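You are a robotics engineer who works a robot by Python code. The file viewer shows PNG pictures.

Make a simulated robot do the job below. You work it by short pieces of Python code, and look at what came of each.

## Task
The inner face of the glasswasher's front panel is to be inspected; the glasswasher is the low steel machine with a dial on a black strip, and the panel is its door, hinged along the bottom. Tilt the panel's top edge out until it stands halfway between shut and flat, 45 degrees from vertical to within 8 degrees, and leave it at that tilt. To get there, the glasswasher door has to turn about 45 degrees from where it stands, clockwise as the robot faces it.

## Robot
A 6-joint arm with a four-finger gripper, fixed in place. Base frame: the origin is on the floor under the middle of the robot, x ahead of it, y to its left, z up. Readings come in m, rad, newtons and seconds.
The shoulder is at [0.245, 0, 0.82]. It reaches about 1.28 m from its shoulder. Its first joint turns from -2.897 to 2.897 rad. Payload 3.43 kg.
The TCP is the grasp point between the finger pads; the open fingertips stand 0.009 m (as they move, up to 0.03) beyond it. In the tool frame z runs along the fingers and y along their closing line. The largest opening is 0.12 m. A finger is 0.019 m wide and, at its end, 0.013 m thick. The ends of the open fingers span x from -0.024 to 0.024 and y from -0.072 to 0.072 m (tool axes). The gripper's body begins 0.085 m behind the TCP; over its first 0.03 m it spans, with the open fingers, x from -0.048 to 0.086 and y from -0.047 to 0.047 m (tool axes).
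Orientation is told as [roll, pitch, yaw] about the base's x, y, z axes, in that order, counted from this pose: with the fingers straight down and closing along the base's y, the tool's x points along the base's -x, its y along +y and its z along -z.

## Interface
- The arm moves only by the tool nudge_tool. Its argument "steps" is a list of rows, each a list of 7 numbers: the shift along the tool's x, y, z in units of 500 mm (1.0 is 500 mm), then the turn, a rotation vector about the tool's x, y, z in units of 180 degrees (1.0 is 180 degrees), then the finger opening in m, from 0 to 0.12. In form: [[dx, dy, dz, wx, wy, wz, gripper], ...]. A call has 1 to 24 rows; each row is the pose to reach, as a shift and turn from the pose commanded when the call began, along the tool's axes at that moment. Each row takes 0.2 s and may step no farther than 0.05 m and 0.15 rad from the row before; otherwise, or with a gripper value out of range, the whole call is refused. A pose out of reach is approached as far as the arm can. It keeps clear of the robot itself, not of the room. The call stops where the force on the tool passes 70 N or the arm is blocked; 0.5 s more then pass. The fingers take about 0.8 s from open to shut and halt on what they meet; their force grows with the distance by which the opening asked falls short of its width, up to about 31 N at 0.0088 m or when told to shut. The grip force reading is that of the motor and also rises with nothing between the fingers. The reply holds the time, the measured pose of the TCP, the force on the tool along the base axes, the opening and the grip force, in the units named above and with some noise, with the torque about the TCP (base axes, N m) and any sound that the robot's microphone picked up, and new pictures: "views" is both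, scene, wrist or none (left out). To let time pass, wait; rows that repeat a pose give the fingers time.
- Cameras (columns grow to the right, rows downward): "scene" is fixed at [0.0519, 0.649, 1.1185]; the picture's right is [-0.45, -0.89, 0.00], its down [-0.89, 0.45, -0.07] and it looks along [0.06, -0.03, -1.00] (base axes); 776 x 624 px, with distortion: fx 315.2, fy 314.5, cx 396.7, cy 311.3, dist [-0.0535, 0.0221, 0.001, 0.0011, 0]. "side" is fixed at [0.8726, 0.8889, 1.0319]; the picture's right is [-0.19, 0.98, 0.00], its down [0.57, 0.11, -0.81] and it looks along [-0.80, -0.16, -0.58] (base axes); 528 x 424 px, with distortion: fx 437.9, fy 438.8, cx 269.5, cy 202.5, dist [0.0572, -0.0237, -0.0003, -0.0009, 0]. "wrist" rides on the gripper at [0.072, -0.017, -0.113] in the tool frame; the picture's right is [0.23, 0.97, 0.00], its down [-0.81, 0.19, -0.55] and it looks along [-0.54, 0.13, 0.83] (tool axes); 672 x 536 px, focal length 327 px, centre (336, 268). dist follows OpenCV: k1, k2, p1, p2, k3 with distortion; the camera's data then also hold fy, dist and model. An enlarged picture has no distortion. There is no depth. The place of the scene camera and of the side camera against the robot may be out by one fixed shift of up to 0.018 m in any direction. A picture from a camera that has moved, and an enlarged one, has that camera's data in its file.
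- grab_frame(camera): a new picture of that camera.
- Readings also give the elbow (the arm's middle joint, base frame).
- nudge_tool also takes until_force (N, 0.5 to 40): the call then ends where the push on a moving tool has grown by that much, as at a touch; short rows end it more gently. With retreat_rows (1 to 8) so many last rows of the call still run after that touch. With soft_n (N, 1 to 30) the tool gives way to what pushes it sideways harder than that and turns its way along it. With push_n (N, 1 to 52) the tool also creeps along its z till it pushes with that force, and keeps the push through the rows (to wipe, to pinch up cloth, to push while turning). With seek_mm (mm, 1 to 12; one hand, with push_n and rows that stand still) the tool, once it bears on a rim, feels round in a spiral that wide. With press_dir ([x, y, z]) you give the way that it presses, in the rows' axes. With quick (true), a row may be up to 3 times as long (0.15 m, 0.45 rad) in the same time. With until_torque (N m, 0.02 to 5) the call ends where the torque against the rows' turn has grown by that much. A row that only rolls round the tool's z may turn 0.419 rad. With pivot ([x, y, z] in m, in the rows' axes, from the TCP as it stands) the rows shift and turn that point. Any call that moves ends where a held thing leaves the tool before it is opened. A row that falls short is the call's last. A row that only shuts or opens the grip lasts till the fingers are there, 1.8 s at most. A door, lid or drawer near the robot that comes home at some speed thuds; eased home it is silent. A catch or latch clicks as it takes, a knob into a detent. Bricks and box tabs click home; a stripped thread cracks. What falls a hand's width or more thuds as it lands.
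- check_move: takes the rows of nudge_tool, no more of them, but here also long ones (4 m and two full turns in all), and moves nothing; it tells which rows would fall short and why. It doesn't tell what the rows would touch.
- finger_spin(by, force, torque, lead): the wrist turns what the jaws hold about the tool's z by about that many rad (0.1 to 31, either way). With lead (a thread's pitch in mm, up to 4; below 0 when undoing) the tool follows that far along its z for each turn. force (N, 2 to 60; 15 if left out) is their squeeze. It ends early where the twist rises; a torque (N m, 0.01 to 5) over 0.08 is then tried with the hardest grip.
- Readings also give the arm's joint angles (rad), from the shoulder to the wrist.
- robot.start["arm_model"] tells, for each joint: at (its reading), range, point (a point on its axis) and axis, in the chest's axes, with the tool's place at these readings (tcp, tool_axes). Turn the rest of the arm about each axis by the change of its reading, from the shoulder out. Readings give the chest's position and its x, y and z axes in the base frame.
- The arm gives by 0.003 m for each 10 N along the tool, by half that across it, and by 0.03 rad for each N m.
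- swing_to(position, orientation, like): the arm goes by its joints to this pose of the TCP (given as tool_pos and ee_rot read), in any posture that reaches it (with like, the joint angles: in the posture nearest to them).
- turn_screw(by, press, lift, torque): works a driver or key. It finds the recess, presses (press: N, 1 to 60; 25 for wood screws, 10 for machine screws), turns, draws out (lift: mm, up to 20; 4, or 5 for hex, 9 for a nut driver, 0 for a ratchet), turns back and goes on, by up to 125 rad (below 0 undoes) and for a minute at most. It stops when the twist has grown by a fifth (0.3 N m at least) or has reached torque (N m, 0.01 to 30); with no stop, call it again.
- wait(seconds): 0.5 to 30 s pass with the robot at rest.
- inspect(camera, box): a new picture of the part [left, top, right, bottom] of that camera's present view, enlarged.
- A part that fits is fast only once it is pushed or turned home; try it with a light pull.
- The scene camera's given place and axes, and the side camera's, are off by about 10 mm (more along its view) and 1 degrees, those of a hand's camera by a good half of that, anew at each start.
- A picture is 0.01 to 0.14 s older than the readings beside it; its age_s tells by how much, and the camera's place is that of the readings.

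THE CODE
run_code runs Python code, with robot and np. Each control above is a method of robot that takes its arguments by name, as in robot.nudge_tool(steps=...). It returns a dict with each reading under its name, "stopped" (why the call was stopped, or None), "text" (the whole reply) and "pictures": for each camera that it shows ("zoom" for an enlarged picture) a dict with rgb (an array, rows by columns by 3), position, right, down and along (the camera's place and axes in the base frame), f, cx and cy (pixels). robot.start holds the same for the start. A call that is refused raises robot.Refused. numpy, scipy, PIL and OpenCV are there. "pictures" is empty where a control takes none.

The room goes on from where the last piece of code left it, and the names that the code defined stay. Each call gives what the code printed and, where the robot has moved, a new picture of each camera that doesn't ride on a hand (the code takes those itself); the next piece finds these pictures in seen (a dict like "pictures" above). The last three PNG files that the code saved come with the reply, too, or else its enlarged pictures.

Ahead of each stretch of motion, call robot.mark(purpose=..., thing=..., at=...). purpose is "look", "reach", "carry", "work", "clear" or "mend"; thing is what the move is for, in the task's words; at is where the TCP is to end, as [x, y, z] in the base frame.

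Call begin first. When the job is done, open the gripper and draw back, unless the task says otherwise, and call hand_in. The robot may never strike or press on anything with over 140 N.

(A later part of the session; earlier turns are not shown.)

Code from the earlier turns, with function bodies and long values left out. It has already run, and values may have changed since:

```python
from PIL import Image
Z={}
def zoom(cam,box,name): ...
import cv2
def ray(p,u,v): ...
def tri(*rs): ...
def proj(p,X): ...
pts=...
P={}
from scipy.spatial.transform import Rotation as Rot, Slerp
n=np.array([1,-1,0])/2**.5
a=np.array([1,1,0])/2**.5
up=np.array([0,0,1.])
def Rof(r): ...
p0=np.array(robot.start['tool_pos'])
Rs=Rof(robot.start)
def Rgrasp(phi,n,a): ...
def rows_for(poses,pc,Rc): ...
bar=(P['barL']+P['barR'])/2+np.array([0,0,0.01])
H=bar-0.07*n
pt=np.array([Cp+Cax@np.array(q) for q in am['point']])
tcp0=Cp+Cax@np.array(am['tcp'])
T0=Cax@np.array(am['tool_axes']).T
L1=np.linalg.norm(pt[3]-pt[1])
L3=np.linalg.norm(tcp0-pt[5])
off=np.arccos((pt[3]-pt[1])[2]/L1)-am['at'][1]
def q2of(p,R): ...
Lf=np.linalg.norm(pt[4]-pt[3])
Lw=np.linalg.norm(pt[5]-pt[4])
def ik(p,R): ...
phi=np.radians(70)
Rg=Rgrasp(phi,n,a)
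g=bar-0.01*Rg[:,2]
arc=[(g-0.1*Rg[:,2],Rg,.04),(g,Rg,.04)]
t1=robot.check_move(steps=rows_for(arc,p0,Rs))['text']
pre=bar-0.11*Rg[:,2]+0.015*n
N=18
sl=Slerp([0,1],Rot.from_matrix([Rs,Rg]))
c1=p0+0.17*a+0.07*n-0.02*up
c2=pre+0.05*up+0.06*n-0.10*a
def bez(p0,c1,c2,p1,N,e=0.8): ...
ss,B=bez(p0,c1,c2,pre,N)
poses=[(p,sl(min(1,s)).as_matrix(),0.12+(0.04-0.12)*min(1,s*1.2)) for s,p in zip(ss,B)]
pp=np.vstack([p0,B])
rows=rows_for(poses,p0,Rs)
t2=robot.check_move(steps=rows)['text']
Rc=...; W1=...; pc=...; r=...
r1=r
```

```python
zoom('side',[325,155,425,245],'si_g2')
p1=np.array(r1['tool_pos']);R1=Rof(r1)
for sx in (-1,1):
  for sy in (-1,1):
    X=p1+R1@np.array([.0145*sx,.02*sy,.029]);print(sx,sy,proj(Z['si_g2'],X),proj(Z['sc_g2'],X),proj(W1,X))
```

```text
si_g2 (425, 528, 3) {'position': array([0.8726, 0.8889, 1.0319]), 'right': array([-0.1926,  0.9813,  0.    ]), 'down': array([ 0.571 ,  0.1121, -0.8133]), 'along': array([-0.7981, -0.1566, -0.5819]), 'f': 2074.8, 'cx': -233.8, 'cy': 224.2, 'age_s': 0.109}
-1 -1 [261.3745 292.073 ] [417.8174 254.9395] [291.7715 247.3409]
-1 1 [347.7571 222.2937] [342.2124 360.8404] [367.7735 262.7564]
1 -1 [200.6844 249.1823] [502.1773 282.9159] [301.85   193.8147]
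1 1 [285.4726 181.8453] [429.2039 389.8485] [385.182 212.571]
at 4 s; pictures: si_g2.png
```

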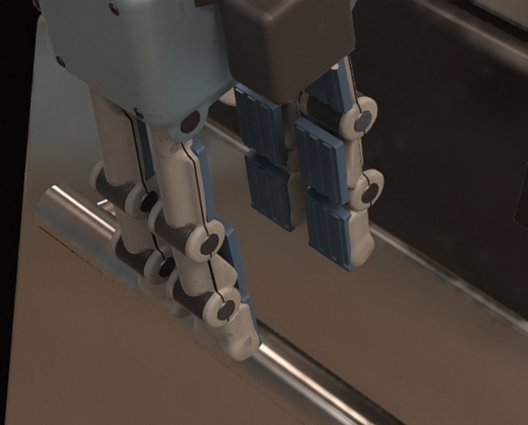

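```python
from scipy.optimize import least_squares
Z['W1']=W1
Z['W0']={'position':np.array([-0.2174,0.5273,0.8822]),'right':np.array([-0.2301,0.9732,0.0019]),'down':np.array([0.8124,0.191,0.5509]),'along':np.array([0.5357,0.1284,-0.8345]),'f':326.7,'cx':336.,'cy':268.}
def camkind(nm): return 0 if nm.startswith('sc') else 1 if nm.startswith('si') else 2
def corr(nm,x):
    p=dict(Z[nm]);k=camkind(nm);M=np.column_stack([p['right'],p['down'],p['along']])
    p['position']=p['position']+M@x[6*k:6*k+3]+(x[18:21] if k<2 else 0)
    M=M@Rot.from_rotvec(x[6*k+3:6*k+6]).as_matrix();p['right'],p['down'],p['along']=M.T;return p
fing=[('sc_g2',1,.024,-1,582,346),('sc_g2',1,-.005,-1,502,321),('sc_g2',1,.024,1,505,457),
('si_g2',1,-.024,1,351,270),('si_g2',1,-.005,1,308,245),('si_g2',1,.005,1,291,231),('si_g2',1,.024,1,251,207),('si_g2',1,-.024,-1,259,343),
('w_a',1,.024,1,149,410),('w_a',1,.005,1,124,474),('w_a',1,-.005,1,112,505),('W1',1,.024,-1,322,188),('W1',1,-.024,1,377,285),
('sc_g',0,-.024,-1,416,104),('sc_g',0,.005,-1,454,179),('sc_g',0,-.024,1,122,266),
('si_g',0,-.024,-1,132,234),('si_g',0,.024,-1,163,209),('si_g',0,-.024,1,355,246),
('W0',0,.024,-1,222,183),('W0',0,-.024,-1,218,276),('W0',0,.024,1,499,248),('W0',0,-.024,1,454,322)]
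obs=[(k,)+v for k,vs in pts.items() for v in vs if k not in('doorBL',)]
obs+=[('doorBL','sc_c',458,209),('doorBL','si_c',170,206),('barR','w_b',220,203),('postR','w_b',398,143),('postL','w_a',328,8),('dial','w_a',463,212),('postR','sc_g2',152,492)]
def model(x):
    yaw,nb,zb,aL,aR,so,ap,aE,zs,zt,zbot=x[22:33]
    A=np.array([np.cos(yaw),np.sin(yaw),0]);Nn=np.array([A[1],-A[0],0]);O=np.array([0.25,0.98,0])
    f=lambda nn,aa,zz:O+nn*Nn+aa*A+zz*up
    return {'barL':f(nb,aL,zb),'barR':f(nb,aR,zb),'postL':f(nb-so,aL+ap,zb),'postR':f(nb-so,aR-ap,zb),'stripBL':f(nb-so,aE,zs),'stripTL':f(nb-so,aE,zt),'doorBL':f(nb-so,aE,zbot),'btnOn':x[33:36],'dial':x[36:39],'cloth':x[39:42]},A,Nn
def res(x,show=False):
    o=[]
    for nm,k,xx,sy,u,v in fing:
        X=(p1+R1@np.array([xx,sy*.0198,x[21]])) if k else (p0+Rs@np.array([xx,sy*.0598,.009]))
        c=corr(nm,x);e=(proj(c,X)-[u,v])/c['f']*((X-c['position'])@c['along']);o+=list(e/.001)
        if show:print(nm,xx,sy,e*1000)
    M,_,_=model(x)
    for k,nm,u,v in obs:
        X=M[k];c=corr(nm,x);e=(proj(c,X)-[u,v])/c['f']*((X-c['position'])@c['along']);o+=list(e/.0015)
        if show:print(k,nm,e*1000)
    sg=np.r_[[.008,.008,.014],[.012]*3,[.008,.008,.014],[.012]*3,[.004,.004,.007],[.007]*3,[.01]*3]
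    return np.r_[o,x[:21]/sg,(x[21]-.028)/.002]
x0=np.r_[np.zeros(21),.028,np.pi/4,0,.53,-.153,.153,.05,.02,-.23,.57,.67,.065,P['btnOn'],P['dial'],P['cloth']]
sol=least_squares(res,x0,loss='soft_l1');xs=sol.x;res(xs,True)
sd=np.sqrt(np.diag(np.linalg.inv(sol.jac.T@sol.jac)))
print(xs[:22]);print(xs[22:33],sd[22:33]);M,A,Nn=model(xs);print(M,np.degrees(xs[22]))
barc=(M['barL']+M['barR'])/2;print(barc,R1.T@(barc-p1), (M['dial']-barc)@np.column_stack([Nn,A,up]))
```

```text
sc_g2 0.024 -1 [-0.3724  0.3352]
sc_g2 -0.005 -1 [-1.4451 -0.3667]
sc_g2 0.024 1 [ 2.0191 -1.2417]
si_g2 -0.024 1 [-0.1543  0.8855]
si_g2 -0.005 1 [ 0.41   -0.0099]
si_g2 0.005 1 [-1.0235 -0.0653]
si_g2 0.024 1 [-0.7328 -0.8325]
si_g2 -0.024 -1 [ 1.9037 -0.0309]
w_a 0.024 1 [-0.5152 -1.3851]
w_a 0.005 1 [-0.7062 -0.4549]
w_a -0.005 1 [-0.7914 -0.0783]
W1 0.024 -1 [ 0.1331 -0.6201]
W1 -0.024 1 [-1.2802  0.2925]
sc_g -0.024 -1 [-0.6257  0.5539]
sc_g 0.005 -1 [0.5571 0.183 ]
sc_g -0.024 1 [ 0.3842 -0.5996]
si_g -0.024 -1 [0.4006 0.214 ]
si_g 0.024 -1 [0.5521 0.3411]
si_g -0.024 1 [-1.2921 -0.516 ]
W0 0.024 -1 [2.2158 0.7023]
W0 -0.024 -1 [2.1729 1.7343]
W0 0.024 1 [ 0.6353 -0.9781]
W0 -0.024 1 [0.2898 0.8421]
barL sc_h [-0.6415  0.1977]
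barL si_h [-0.5144  0.3541]
barR sc_h [6.5494 0.9375]
barR si_h [1.5446 0.5416]
postL sc_h [-1.4188  0.4588]
postL si_h [ 0.7579 -0.6972]
postR sc_h [0.4831 0.1454]
postR si_h [-0.0471 -0.4942]
btnOn sc_h [ 0.0345 -0.029 ]
btnOn si_h [ 0.046  -0.0173]
dial sc_h [-0.2781  0.409 ]
dial si_h [-0.7245  0.2192]
stripBL sc_h [ 1.3302 -0.6707]
stripBL si_h [ 0.9095 -0.4699]
stripTL sc_h [-0.1813 -0.007 ]
stripTL si_h [0.2328 0.0988]
cloth sc_h [-0.1944  0.1424]
cloth si_h [-0.2519  0.1669]
doorBL sc_c [-0.6552 -0.3596]
doorBL si_c [-1.331  0.036]
barR w_b [-0.5392  1.1422]
postR w_b [-1.8309 -0.1941]
postL w_a [ 0.4674 -1.1277]
dial w_a [0.0317 0.2388]
postR sc_g2 [-0.3399  0.179 ]
[-0.0054 -0.0069  0.0013  0.016  -0.0008  0.0059  0.0025 -0.0096  0.0023
 -0.0001 -0.0048  0.0033 -0.0058 -0.0027 -0.0068  0.0009 -0.0075 -0.0033
  0.0035  0.0056  0.0098  0.0258]
[ 0.784   0.0123  0.5593 -0.1394  0.1582  0.0494  0.0201 -0.2139  0.5981
  0.6929  0.1154] [0.0036 0.0012 0.0018 0.0013 0.0017 0.0011 0.0013 0.001  0.0022 0.0018
 0.0062]
{'barL': array([0.16  , 0.8728, 0.5593]), 'barR': array([0.3707, 1.083 , 0.5593]), 'postL': array([0.1393, 0.9219, 0.5593]), 'postR': array([0.3217, 1.1037, 0.5593]), 'stripBL': array([0.0724, 0.8552, 0.5981]), 'stripTL': array([0.0724, 0.8552, 0.6929]), 'doorBL': array([0.0724, 0.8552, 0.1154]), 'btnOn': array([0.1024, 0.8748, 0.6428]), 'dial': array([0.1844, 0.933 , 0.6499]), 'cloth': array([0.0872, 0.9946, 0.7203])} 44.917268016397
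[0.2653 0.9779 0.5593] [-0.0112  0.0088  0.0952] [-0.0253 -0.089   0.0906]
at 4 s; pictures: none, as the robot has not moved
```

```python
a,n=A,Nn
g=barc-0.006*Rc[:,2]-0.003*a
d=Rc.T@(g-pc);print(d)
N=8;poses=[]
for i in range(1,N+1):
    t=i/N;s=t*t*(3-2*t);u=min(1,t/0.6);u=u*u*(3-2*u)
    poses.append((pc+Rc@np.array([d[0]*u,d[1]*u,d[2]*s]),Rc,0.04))
robot.mark(purpose='reach',thing="glasswasher door's handle",at=list(map(float,g)))
r=robot.nudge_tool(steps=rows_for(poses,pc,Rc),views='wrist');print(r['text'])
pc=g.copy();r2=r
W2=r['pictures']['wrist'];Z['W2']=W2
im=W2['rgb'].copy();c=corr('W2',xs)
for t in np.linspace(-.1,.148,30):
    u=proj(c,barc+t*a);cv2.circle(im,(int(u[0]),int(u[1])),2,(255,0,0),-1)
Image.fromarray(im).save('w2.png')
zoom('scene',[110,260,280,400],'sc_g3')
```

```text
[-0.0053  0.0075  0.0886]
time_s: 6.8
tool_pos: [0.2615, 0.9709, 0.5657]
ee_rot: [0.348, 0.0, 0.782]
force: [-1.0, -0.1, 0.7]
moment: [0.01, -0.02, -0.01]
finger_gap: 0.0396
finger_force: 0.0
joint angles: [-1.501, 1.108, 0.0, 2.154, 0.253, 1.342, 0.688]
elbow: [0.2772, 0.4493, 1.0429]
joints allow a turn about the tool's z of: [2.269, -3.665]
chest position: [0.256, 0.0, 0.8171]
chest axes: [[0.9999, 0.0, -0.0132], [0.0, 1.0, -0.0001], [0.0132, 0.0001, 0.9999]]
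sc_g3 (628, 776, 3) {'position': array([0.0519, 0.649 , 1.1185]), 'right': array([-0.4534, -0.8913,  0.    ]), 'down': array([-0.8893,  0.4524, -0.0663]), 'along': array([ 0.0591, -0.0301, -0.9978]), 'f': 1365.7, 'cx': 1286.0, 'cy': 231.6, 'age_s': 0.107}
at 7 s; pictures: scene, side, w2.png, sc_g3.png
```

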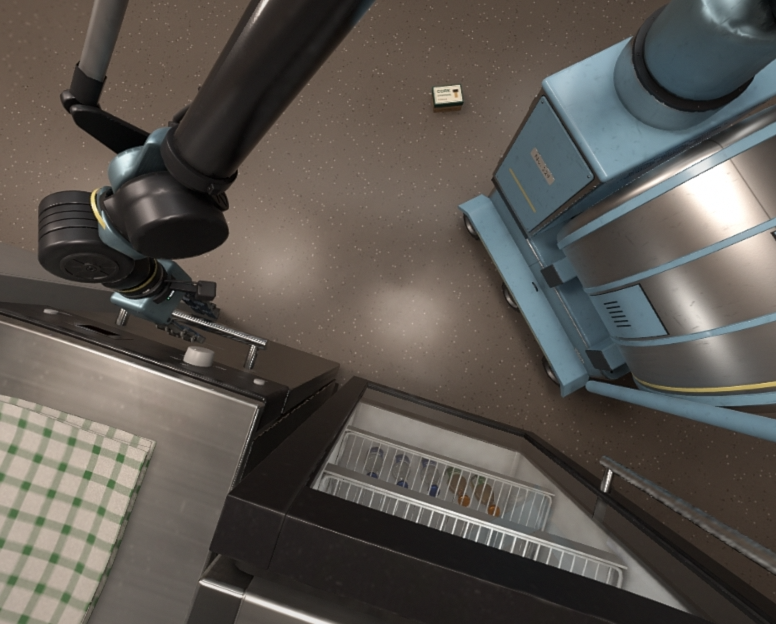

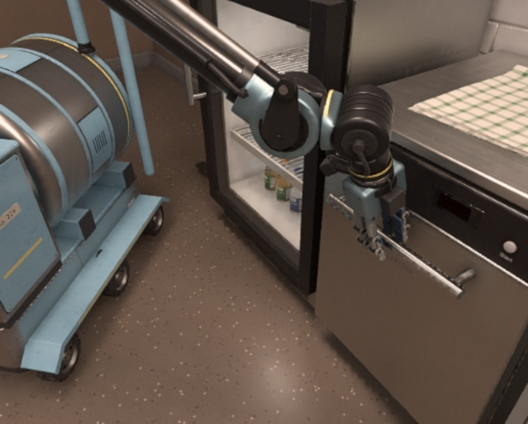

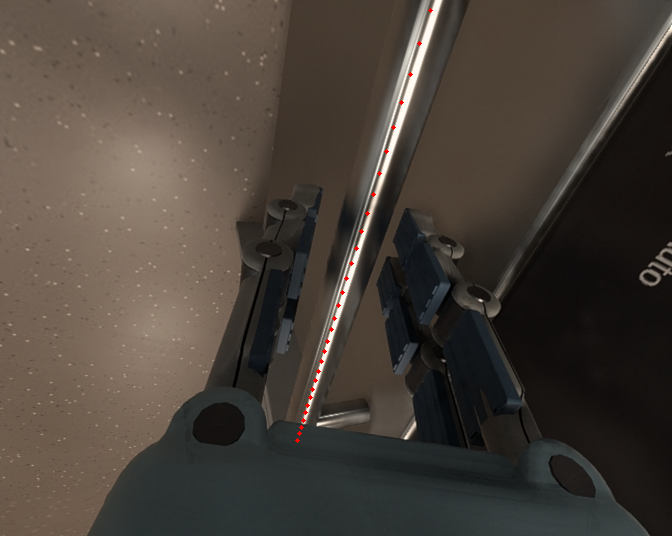

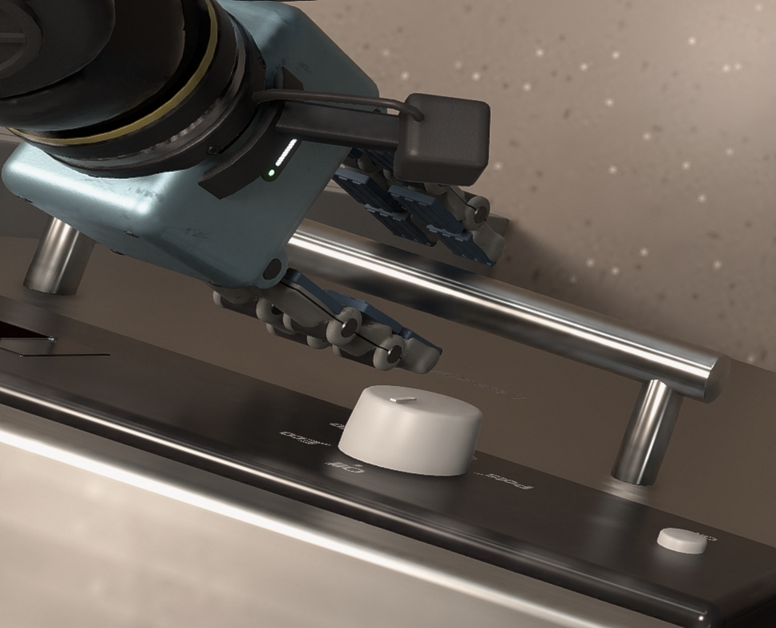

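```python
r=robot.nudge_tool(steps=[[0,0,0,0,0,0,0.0]]);print(r['text']);r3=r
pg=np.array(r['tool_pos']);Rgm=Rof(r)
H=barc-0.072*n;H[2]=0.122
def arcposes(p,R,H,dth,N,e=0.8):
    o=[]
    for i in range(1,N+1):
        t=i/N;s=e*t*t*(3-2*t)+(1-e)*t
        Q=Rot.from_rotvec(a*np.radians(dth)*s).as_matrix();o.append((H+Q@(p-H),Q@R,0.0))
    return o
def rep(r):
    B=np.column_stack([n,a,up]);p=np.array(r['tool_pos']);R=Rof(r);b=p+0.0065*R[:,2];b0=pg+0.0065*Rgm[:,2]
    v=(b-H)@B;v0=(b0-H)@B
    print('bar shift',(b-b0)@B,'angle',np.degrees(np.arctan2(v[0],v[2])-np.arctan2(v0[0],v0[2])),'dr',np.hypot(v[0],v[2])-np.hypot(v0[0],v0[2]),'hand turn',np.degrees(Rot.from_matrix(R@Rgm.T).as_rotvec()@B),'F tool',R.T@np.array(r['force']),'M tool',R.T@np.array(r['moment']))
if 0.012<r['finger_gap']<0.025:
    poses=arcposes(pc,Rc,H,15,12)
    robot.mark(purpose='work',thing='glasswasher door',at=list(map(float,arcposes(pc,Rc,H,45,1)[-1][0])))
    r=robot.nudge_tool(steps=rows_for(poses,pc,Rc),soft_n=10,views='wrist');print(r['text']);r4=r;rep(r)
    print('planned',poses[-1][0])
    Image.fromarray(r['pictures']['wrist']['rgb']).save('w3.png')
```

```text
time_s: 7.5
tool_pos: [0.2617, 0.9708, 0.5659]
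ee_rot: [0.348, 0.0, 0.784]
force: [1.3, -3.1, -0.5]
mean force: [0.64, -1.44, -0.18]
moment: [0.08, 0.14, 0.09]
finger_gap: 0.0212
finger_force: 31.1
joint angles: [-1.499, 1.108, 0.0, 2.154, 0.253, 1.344, 0.686]
elbow: [0.2771, 0.4445, 1.0416]
joints allow a turn about the tool's z of: [2.269, -3.665]
chest position: [0.2561, 0.0, 0.817]
chest axes: [[0.9999, 0.0, -0.0133], [0.0, 1.0, -0.0001], [0.0133, 0.0001, 0.9999]]
time_s: 10.2
tool_pos: [0.3392, 0.8942, 0.5337]
ee_rot: [0.614, -0.002, 0.787]
force: [-3.4, 6.6, 3.0]
moment: [0.36, 0.07, -0.08]
finger_gap: 0.0212
finger_force: 31.1
joint angles: [-1.344, 1.038, 0.0, 2.436, 0.529, 1.255, 0.469]
elbow: [0.3398, 0.4169, 1.0724]
joints allow a turn about the tool's z of: [2.443, -3.316]
chest position: [0.256, 0.0, 0.8171]
chest axes: [[0.9999, 0.0, -0.0132], [0.0, 1.0, -0.0001], [0.0132, 0.0001, 0.9999]]
bar shift [ 0.1074  0.0008 -0.0314] angle 14.481725966256143 dr 0.0006237809777340786 hand turn [ 0.0904 15.2408  0.1861] F tool [-2.2801  7.5024  1.6235] M tool [-0.3036 -0.2144 -0.0525]
planned [0.3438 0.8949 0.5307]
at 10 s; pictures: scene, side, w3.png
```

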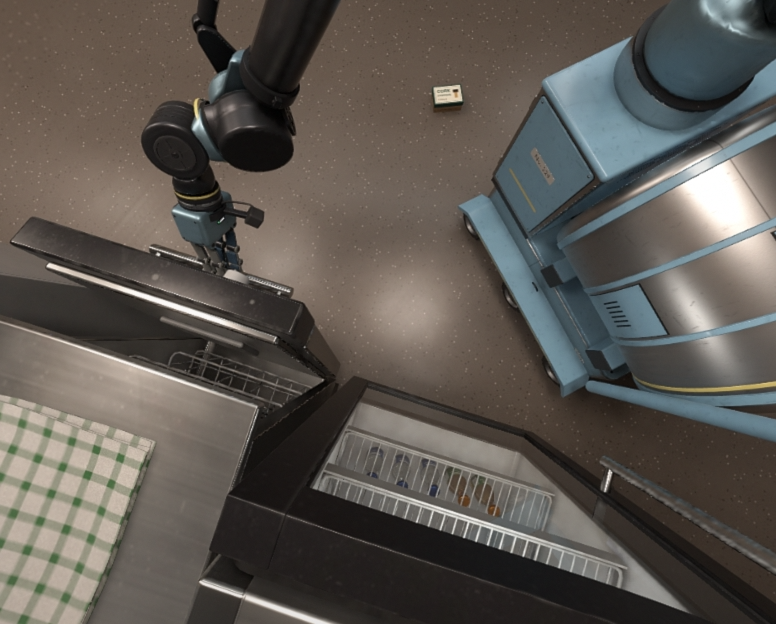

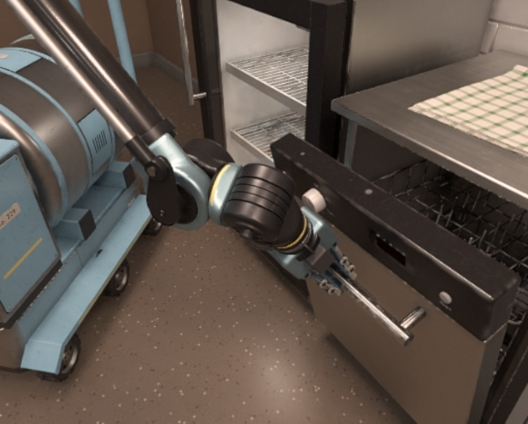

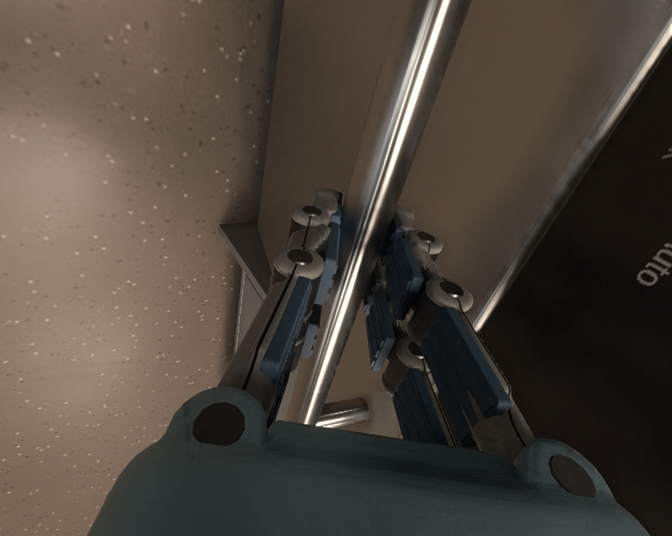

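```python
pc=np.array(r4['tool_pos']);Rc=poses[-1][1]
poses=arcposes(pc,Rc,H,30.5,18)
rows=rows_for(poses,pc,Rc)
t=robot.check_move(steps=rows)['text'];print(t,ik(*poses[-1][:2]))
if 'every row' in t:
    robot.mark(purpose='work',thing='glasswasher door',at=list(map(float,poses[-1][0])))
    r=robot.nudge_tool(steps=rows,soft_n=10,views='wrist');print(r['text']);r5=r;rep(r)
    print('planned',poses[-1][0])
    Image.fromarray(r['pictures']['wrist']['rgb']).save('w4.png')
```

```text
every row is in reach [-1.0127  1.3948  2.8524  1.3635]
time_s: 14.2
tool_pos: [0.4687, 0.7633, 0.3842]
ee_rot: [1.146, -0.002, 0.782]
force: [-0.5, 5.3, 4.7]
moment: [0.19, -0.01, -0.12]
finger_gap: 0.0212
finger_force: 31.0
joint angles: [-1.018, 1.375, 0.0, 2.857, 1.126, 1.354, 0.091]
elbow: [0.4989, 0.4176, 0.9153]
joints allow a turn about the tool's z of: [2.793, -2.967]
chest position: [0.256, -0.0001, 0.8171]
chest axes: [[0.9999, 0.0, -0.0132], [0.0, 1.0, 0.0], [0.0132, 0.0, 0.9999]]
bar shift [ 0.2894  0.0001 -0.1783] angle 44.965605743764755 dr 0.0014005669195796822 hand turn [ 0.1521 45.7219 -0.0627] F tool [-3.3895  5.9711  1.813 ] M tool [-0.1275 -0.1677 -0.0789]
planned [0.4688 0.7642 0.3836]
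at 14 s; pictures: scene, side, w4.png
```

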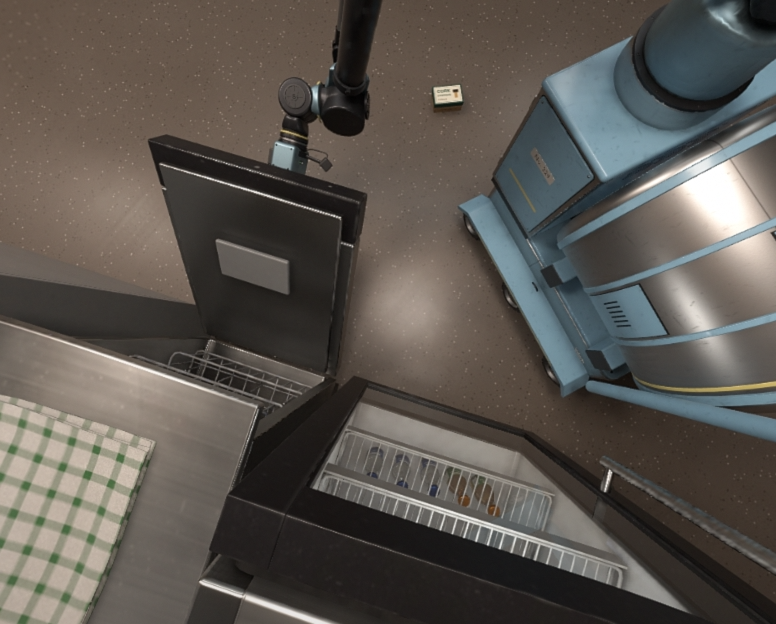

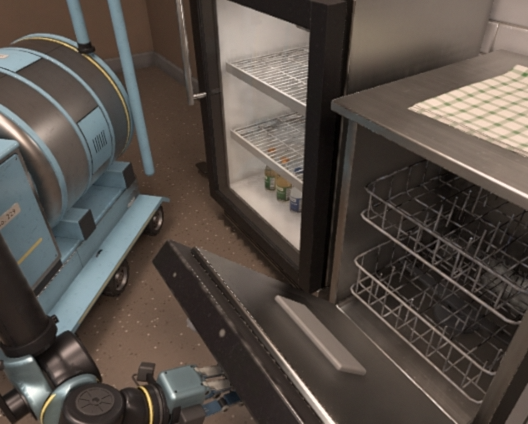

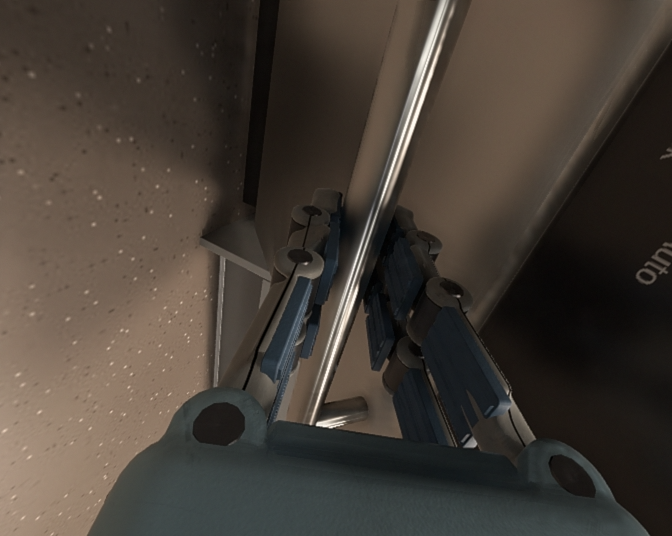

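```python
def overlay(cam,box,name):
    p=robot.inspect(camera=cam,box=box)['pictures']['zoom'];Z[name]=p;c=corr(name,xs);im=p['rgb'].copy()
    im=np.clip(im.astype(float)*1.6,0,255).astype(np.uint8)
    wd=2*((barc-M['stripTL'])@a)
    for th,col in((37,(255,0,0)),(45,(0,255,0)),(53,(0,128,255))):
        Q=Rot.from_rotvec(a*np.radians(th)).as_matrix()
        for X in (M['stripTL'],M['stripTL']+wd*a,M['stripBL']):
            u=proj(c,H+Q@(X-H));cv2.circle(im,(int(round(u[0])),int(round(u[1]))),4,col,1)
    Image.fromarray(im).save(name+'.png')
overlay('scene',[120,90,420,400],'sc_o');overlay('side',[110,200,330,380],'si_o')
pc=np.array(r5['tool_pos']);Rc=Rof(r5)
zt=Rc[:,2]
end=pc-0.16*zt-0.02*Rc[:,1]+0.03*a
ss,B=bez(pc,pc-0.08*zt,pc-0.11*zt,end,10)
back=[(p,Rc,0.04+0.04*np.clip((s-0.5)/0.5,0,1)) for s,p in zip(ss,B)]
print(robot.check_move(steps=rows_for(back,pc,Rc))['text'],ik(end,Rc),end)
```

```text
every row is in reach [-0.7944  1.3092  2.8078  1.5586] [0.5984 0.6751 0.4319]
at 14 s; pictures: scene, side, sc_o.png, si_o.png
```

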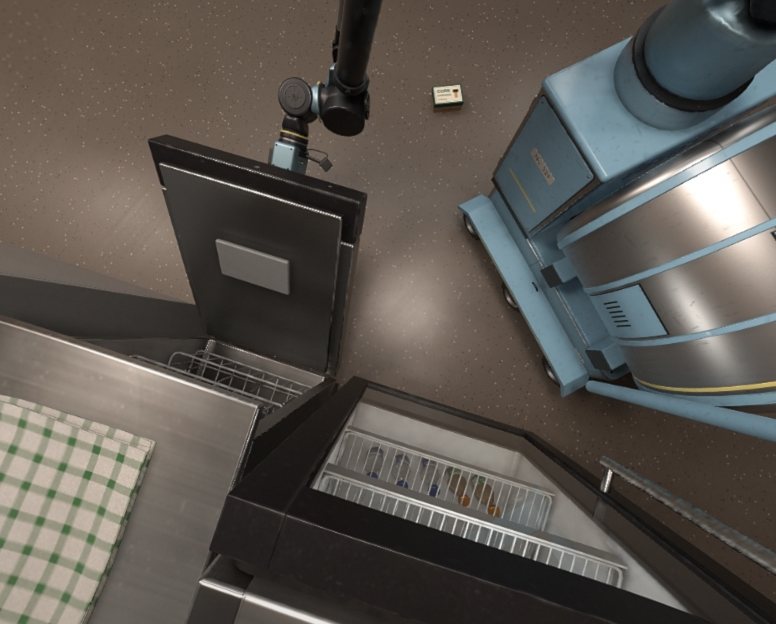

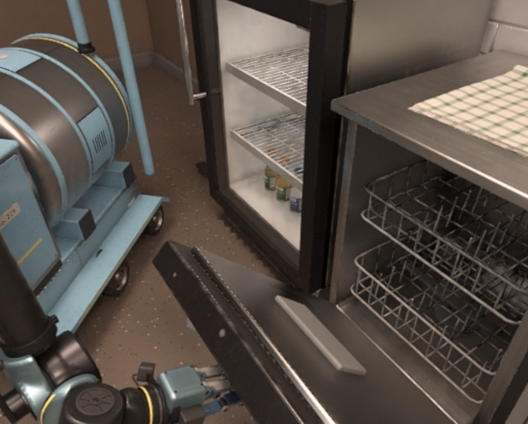

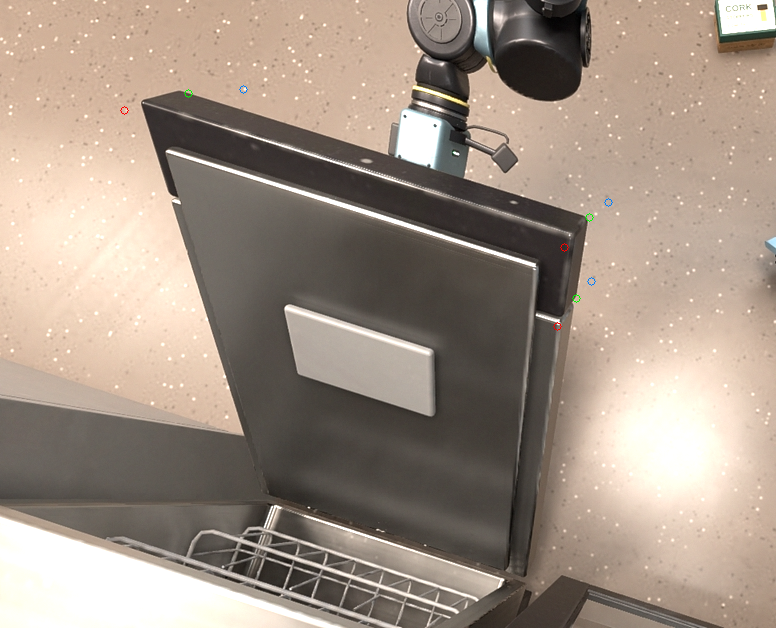

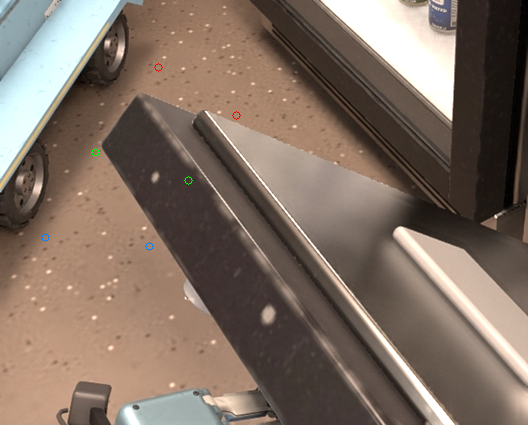

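```python
robot.mark(purpose='clear',thing="glasswasher door's handle",at=list(map(float,end)))
r=robot.nudge_tool(steps=[[0,0,0,0,0,0,0.04]],views='wrist');print(r['text']);rep(r)
Image.fromarray(r['pictures']['wrist']['rgb']).save('w5.png')
if np.linalg.norm(r['force'])<2.5:
    r=robot.nudge_tool(steps=rows_for(back,pc,Rc),views='wrist');print(r['text'])
    Image.fromarray(r['pictures']['wrist']['rgb']).save('w6.png');Z['W6']=r['pictures']['wrist']
    overlay('scene',[120,90,420,400],'sc_o')
```

```text
time_s: 15.2
tool_pos: [0.4692, 0.7633, 0.3844]
ee_rot: [1.148, 0.001, 0.783]
force: [0.0, 0.5, -0.5]
mean force: [-0.47, 0.02, -0.62]
moment: [-0.01, 0.04, -0.01]
finger_gap: 0.0397
finger_force: 0.0
joint angles: [-1.018, 1.375, 0.0, 2.857, 1.126, 1.354, 0.091]
elbow: [0.5042, 0.4147, 0.9162]
joints allow a turn about the tool's z of: [2.793, -2.967]
chest position: [0.2561, 0.0, 0.817]
chest axes: [[0.9999, 0.0, -0.0133], [0.0, 1.0, -0.0001], [0.0133, 0.0001, 0.9999]]
bar shift [ 0.2897  0.0004 -0.1781] angle 44.969541191549254 dr 0.0018065484735608206 hand turn [-0.0334 45.8366 -0.0771] F tool [-0.3532 -0.3102  0.5282] M tool [-0.0211  0.0054  0.0364]
time_s: 17.5
tool_pos: [0.6012, 0.6744, 0.4334]
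ee_rot: [1.144, -0.001, 0.783]
force: [0.0, 1.0, -0.2]
moment: [-0.02, 0.03, 0.0]
finger_gap: 0.0797
finger_force: 0.0
joint angles: [-0.798, 1.285, 0.0, 2.808, 1.133, 1.553, -0.003]
elbow: [0.5786, 0.3385, 0.9616]
joints allow a turn about the tool's z of: [2.967, -2.967]
chest position: [0.2562, 0.0, 0.817]
chest axes: [[0.9999, 0.0, -0.0134], [0.0, 1.0, -0.0001], [0.0134, 0.0001, 0.9999]]
at 18 s; pictures: scene, side, w5.png, w6.png, sc_o.png
```

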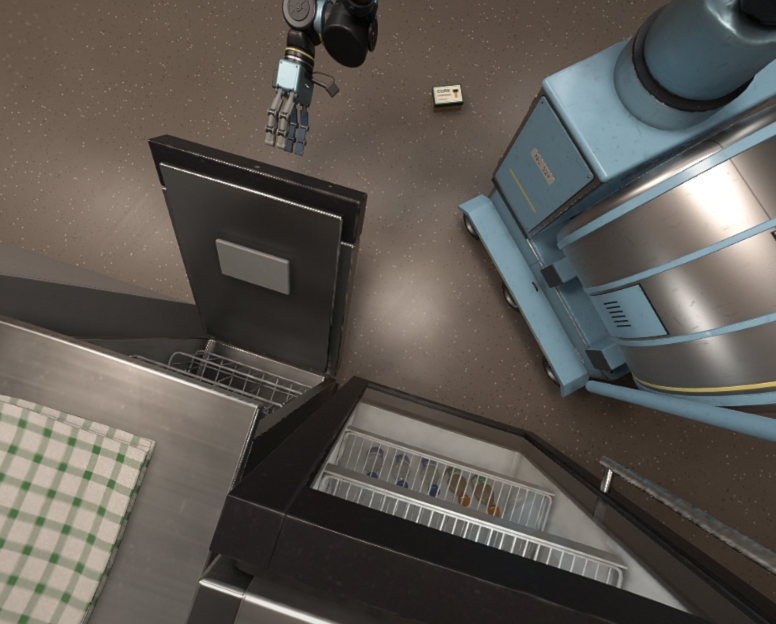

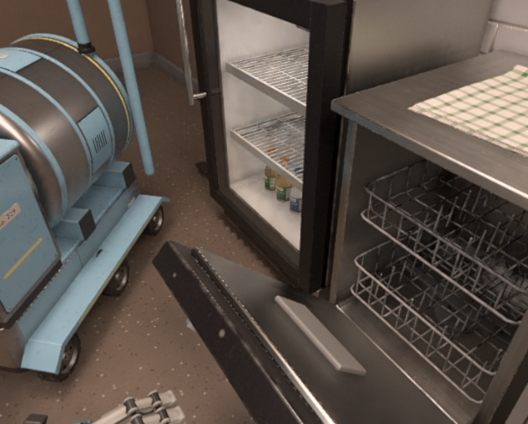

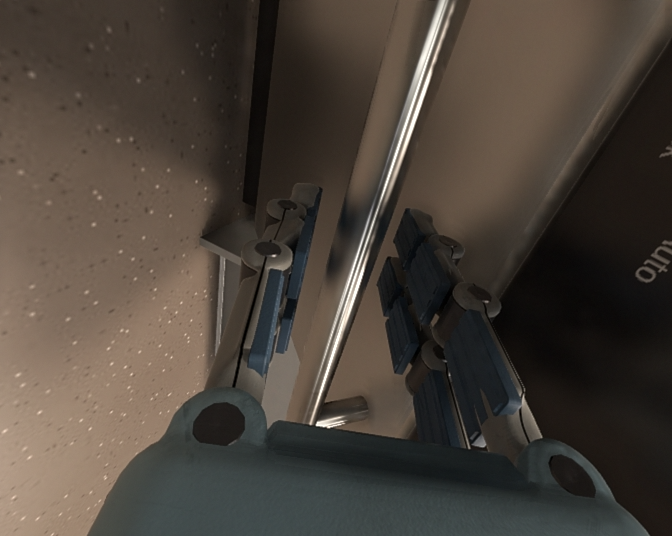

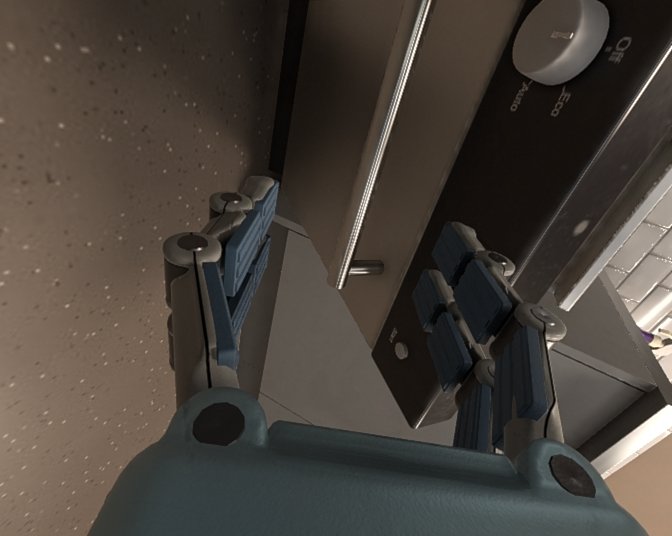

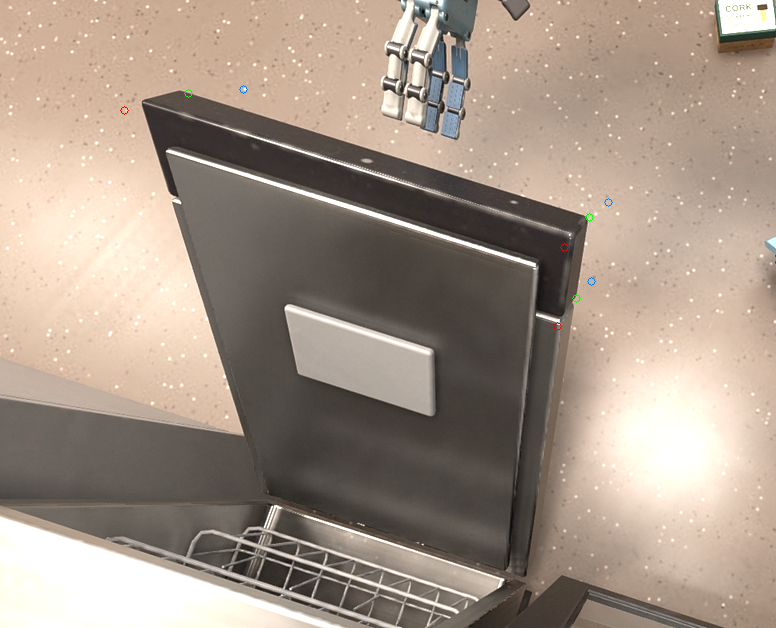

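Request:
hand_in()

```text
Handed in.
```

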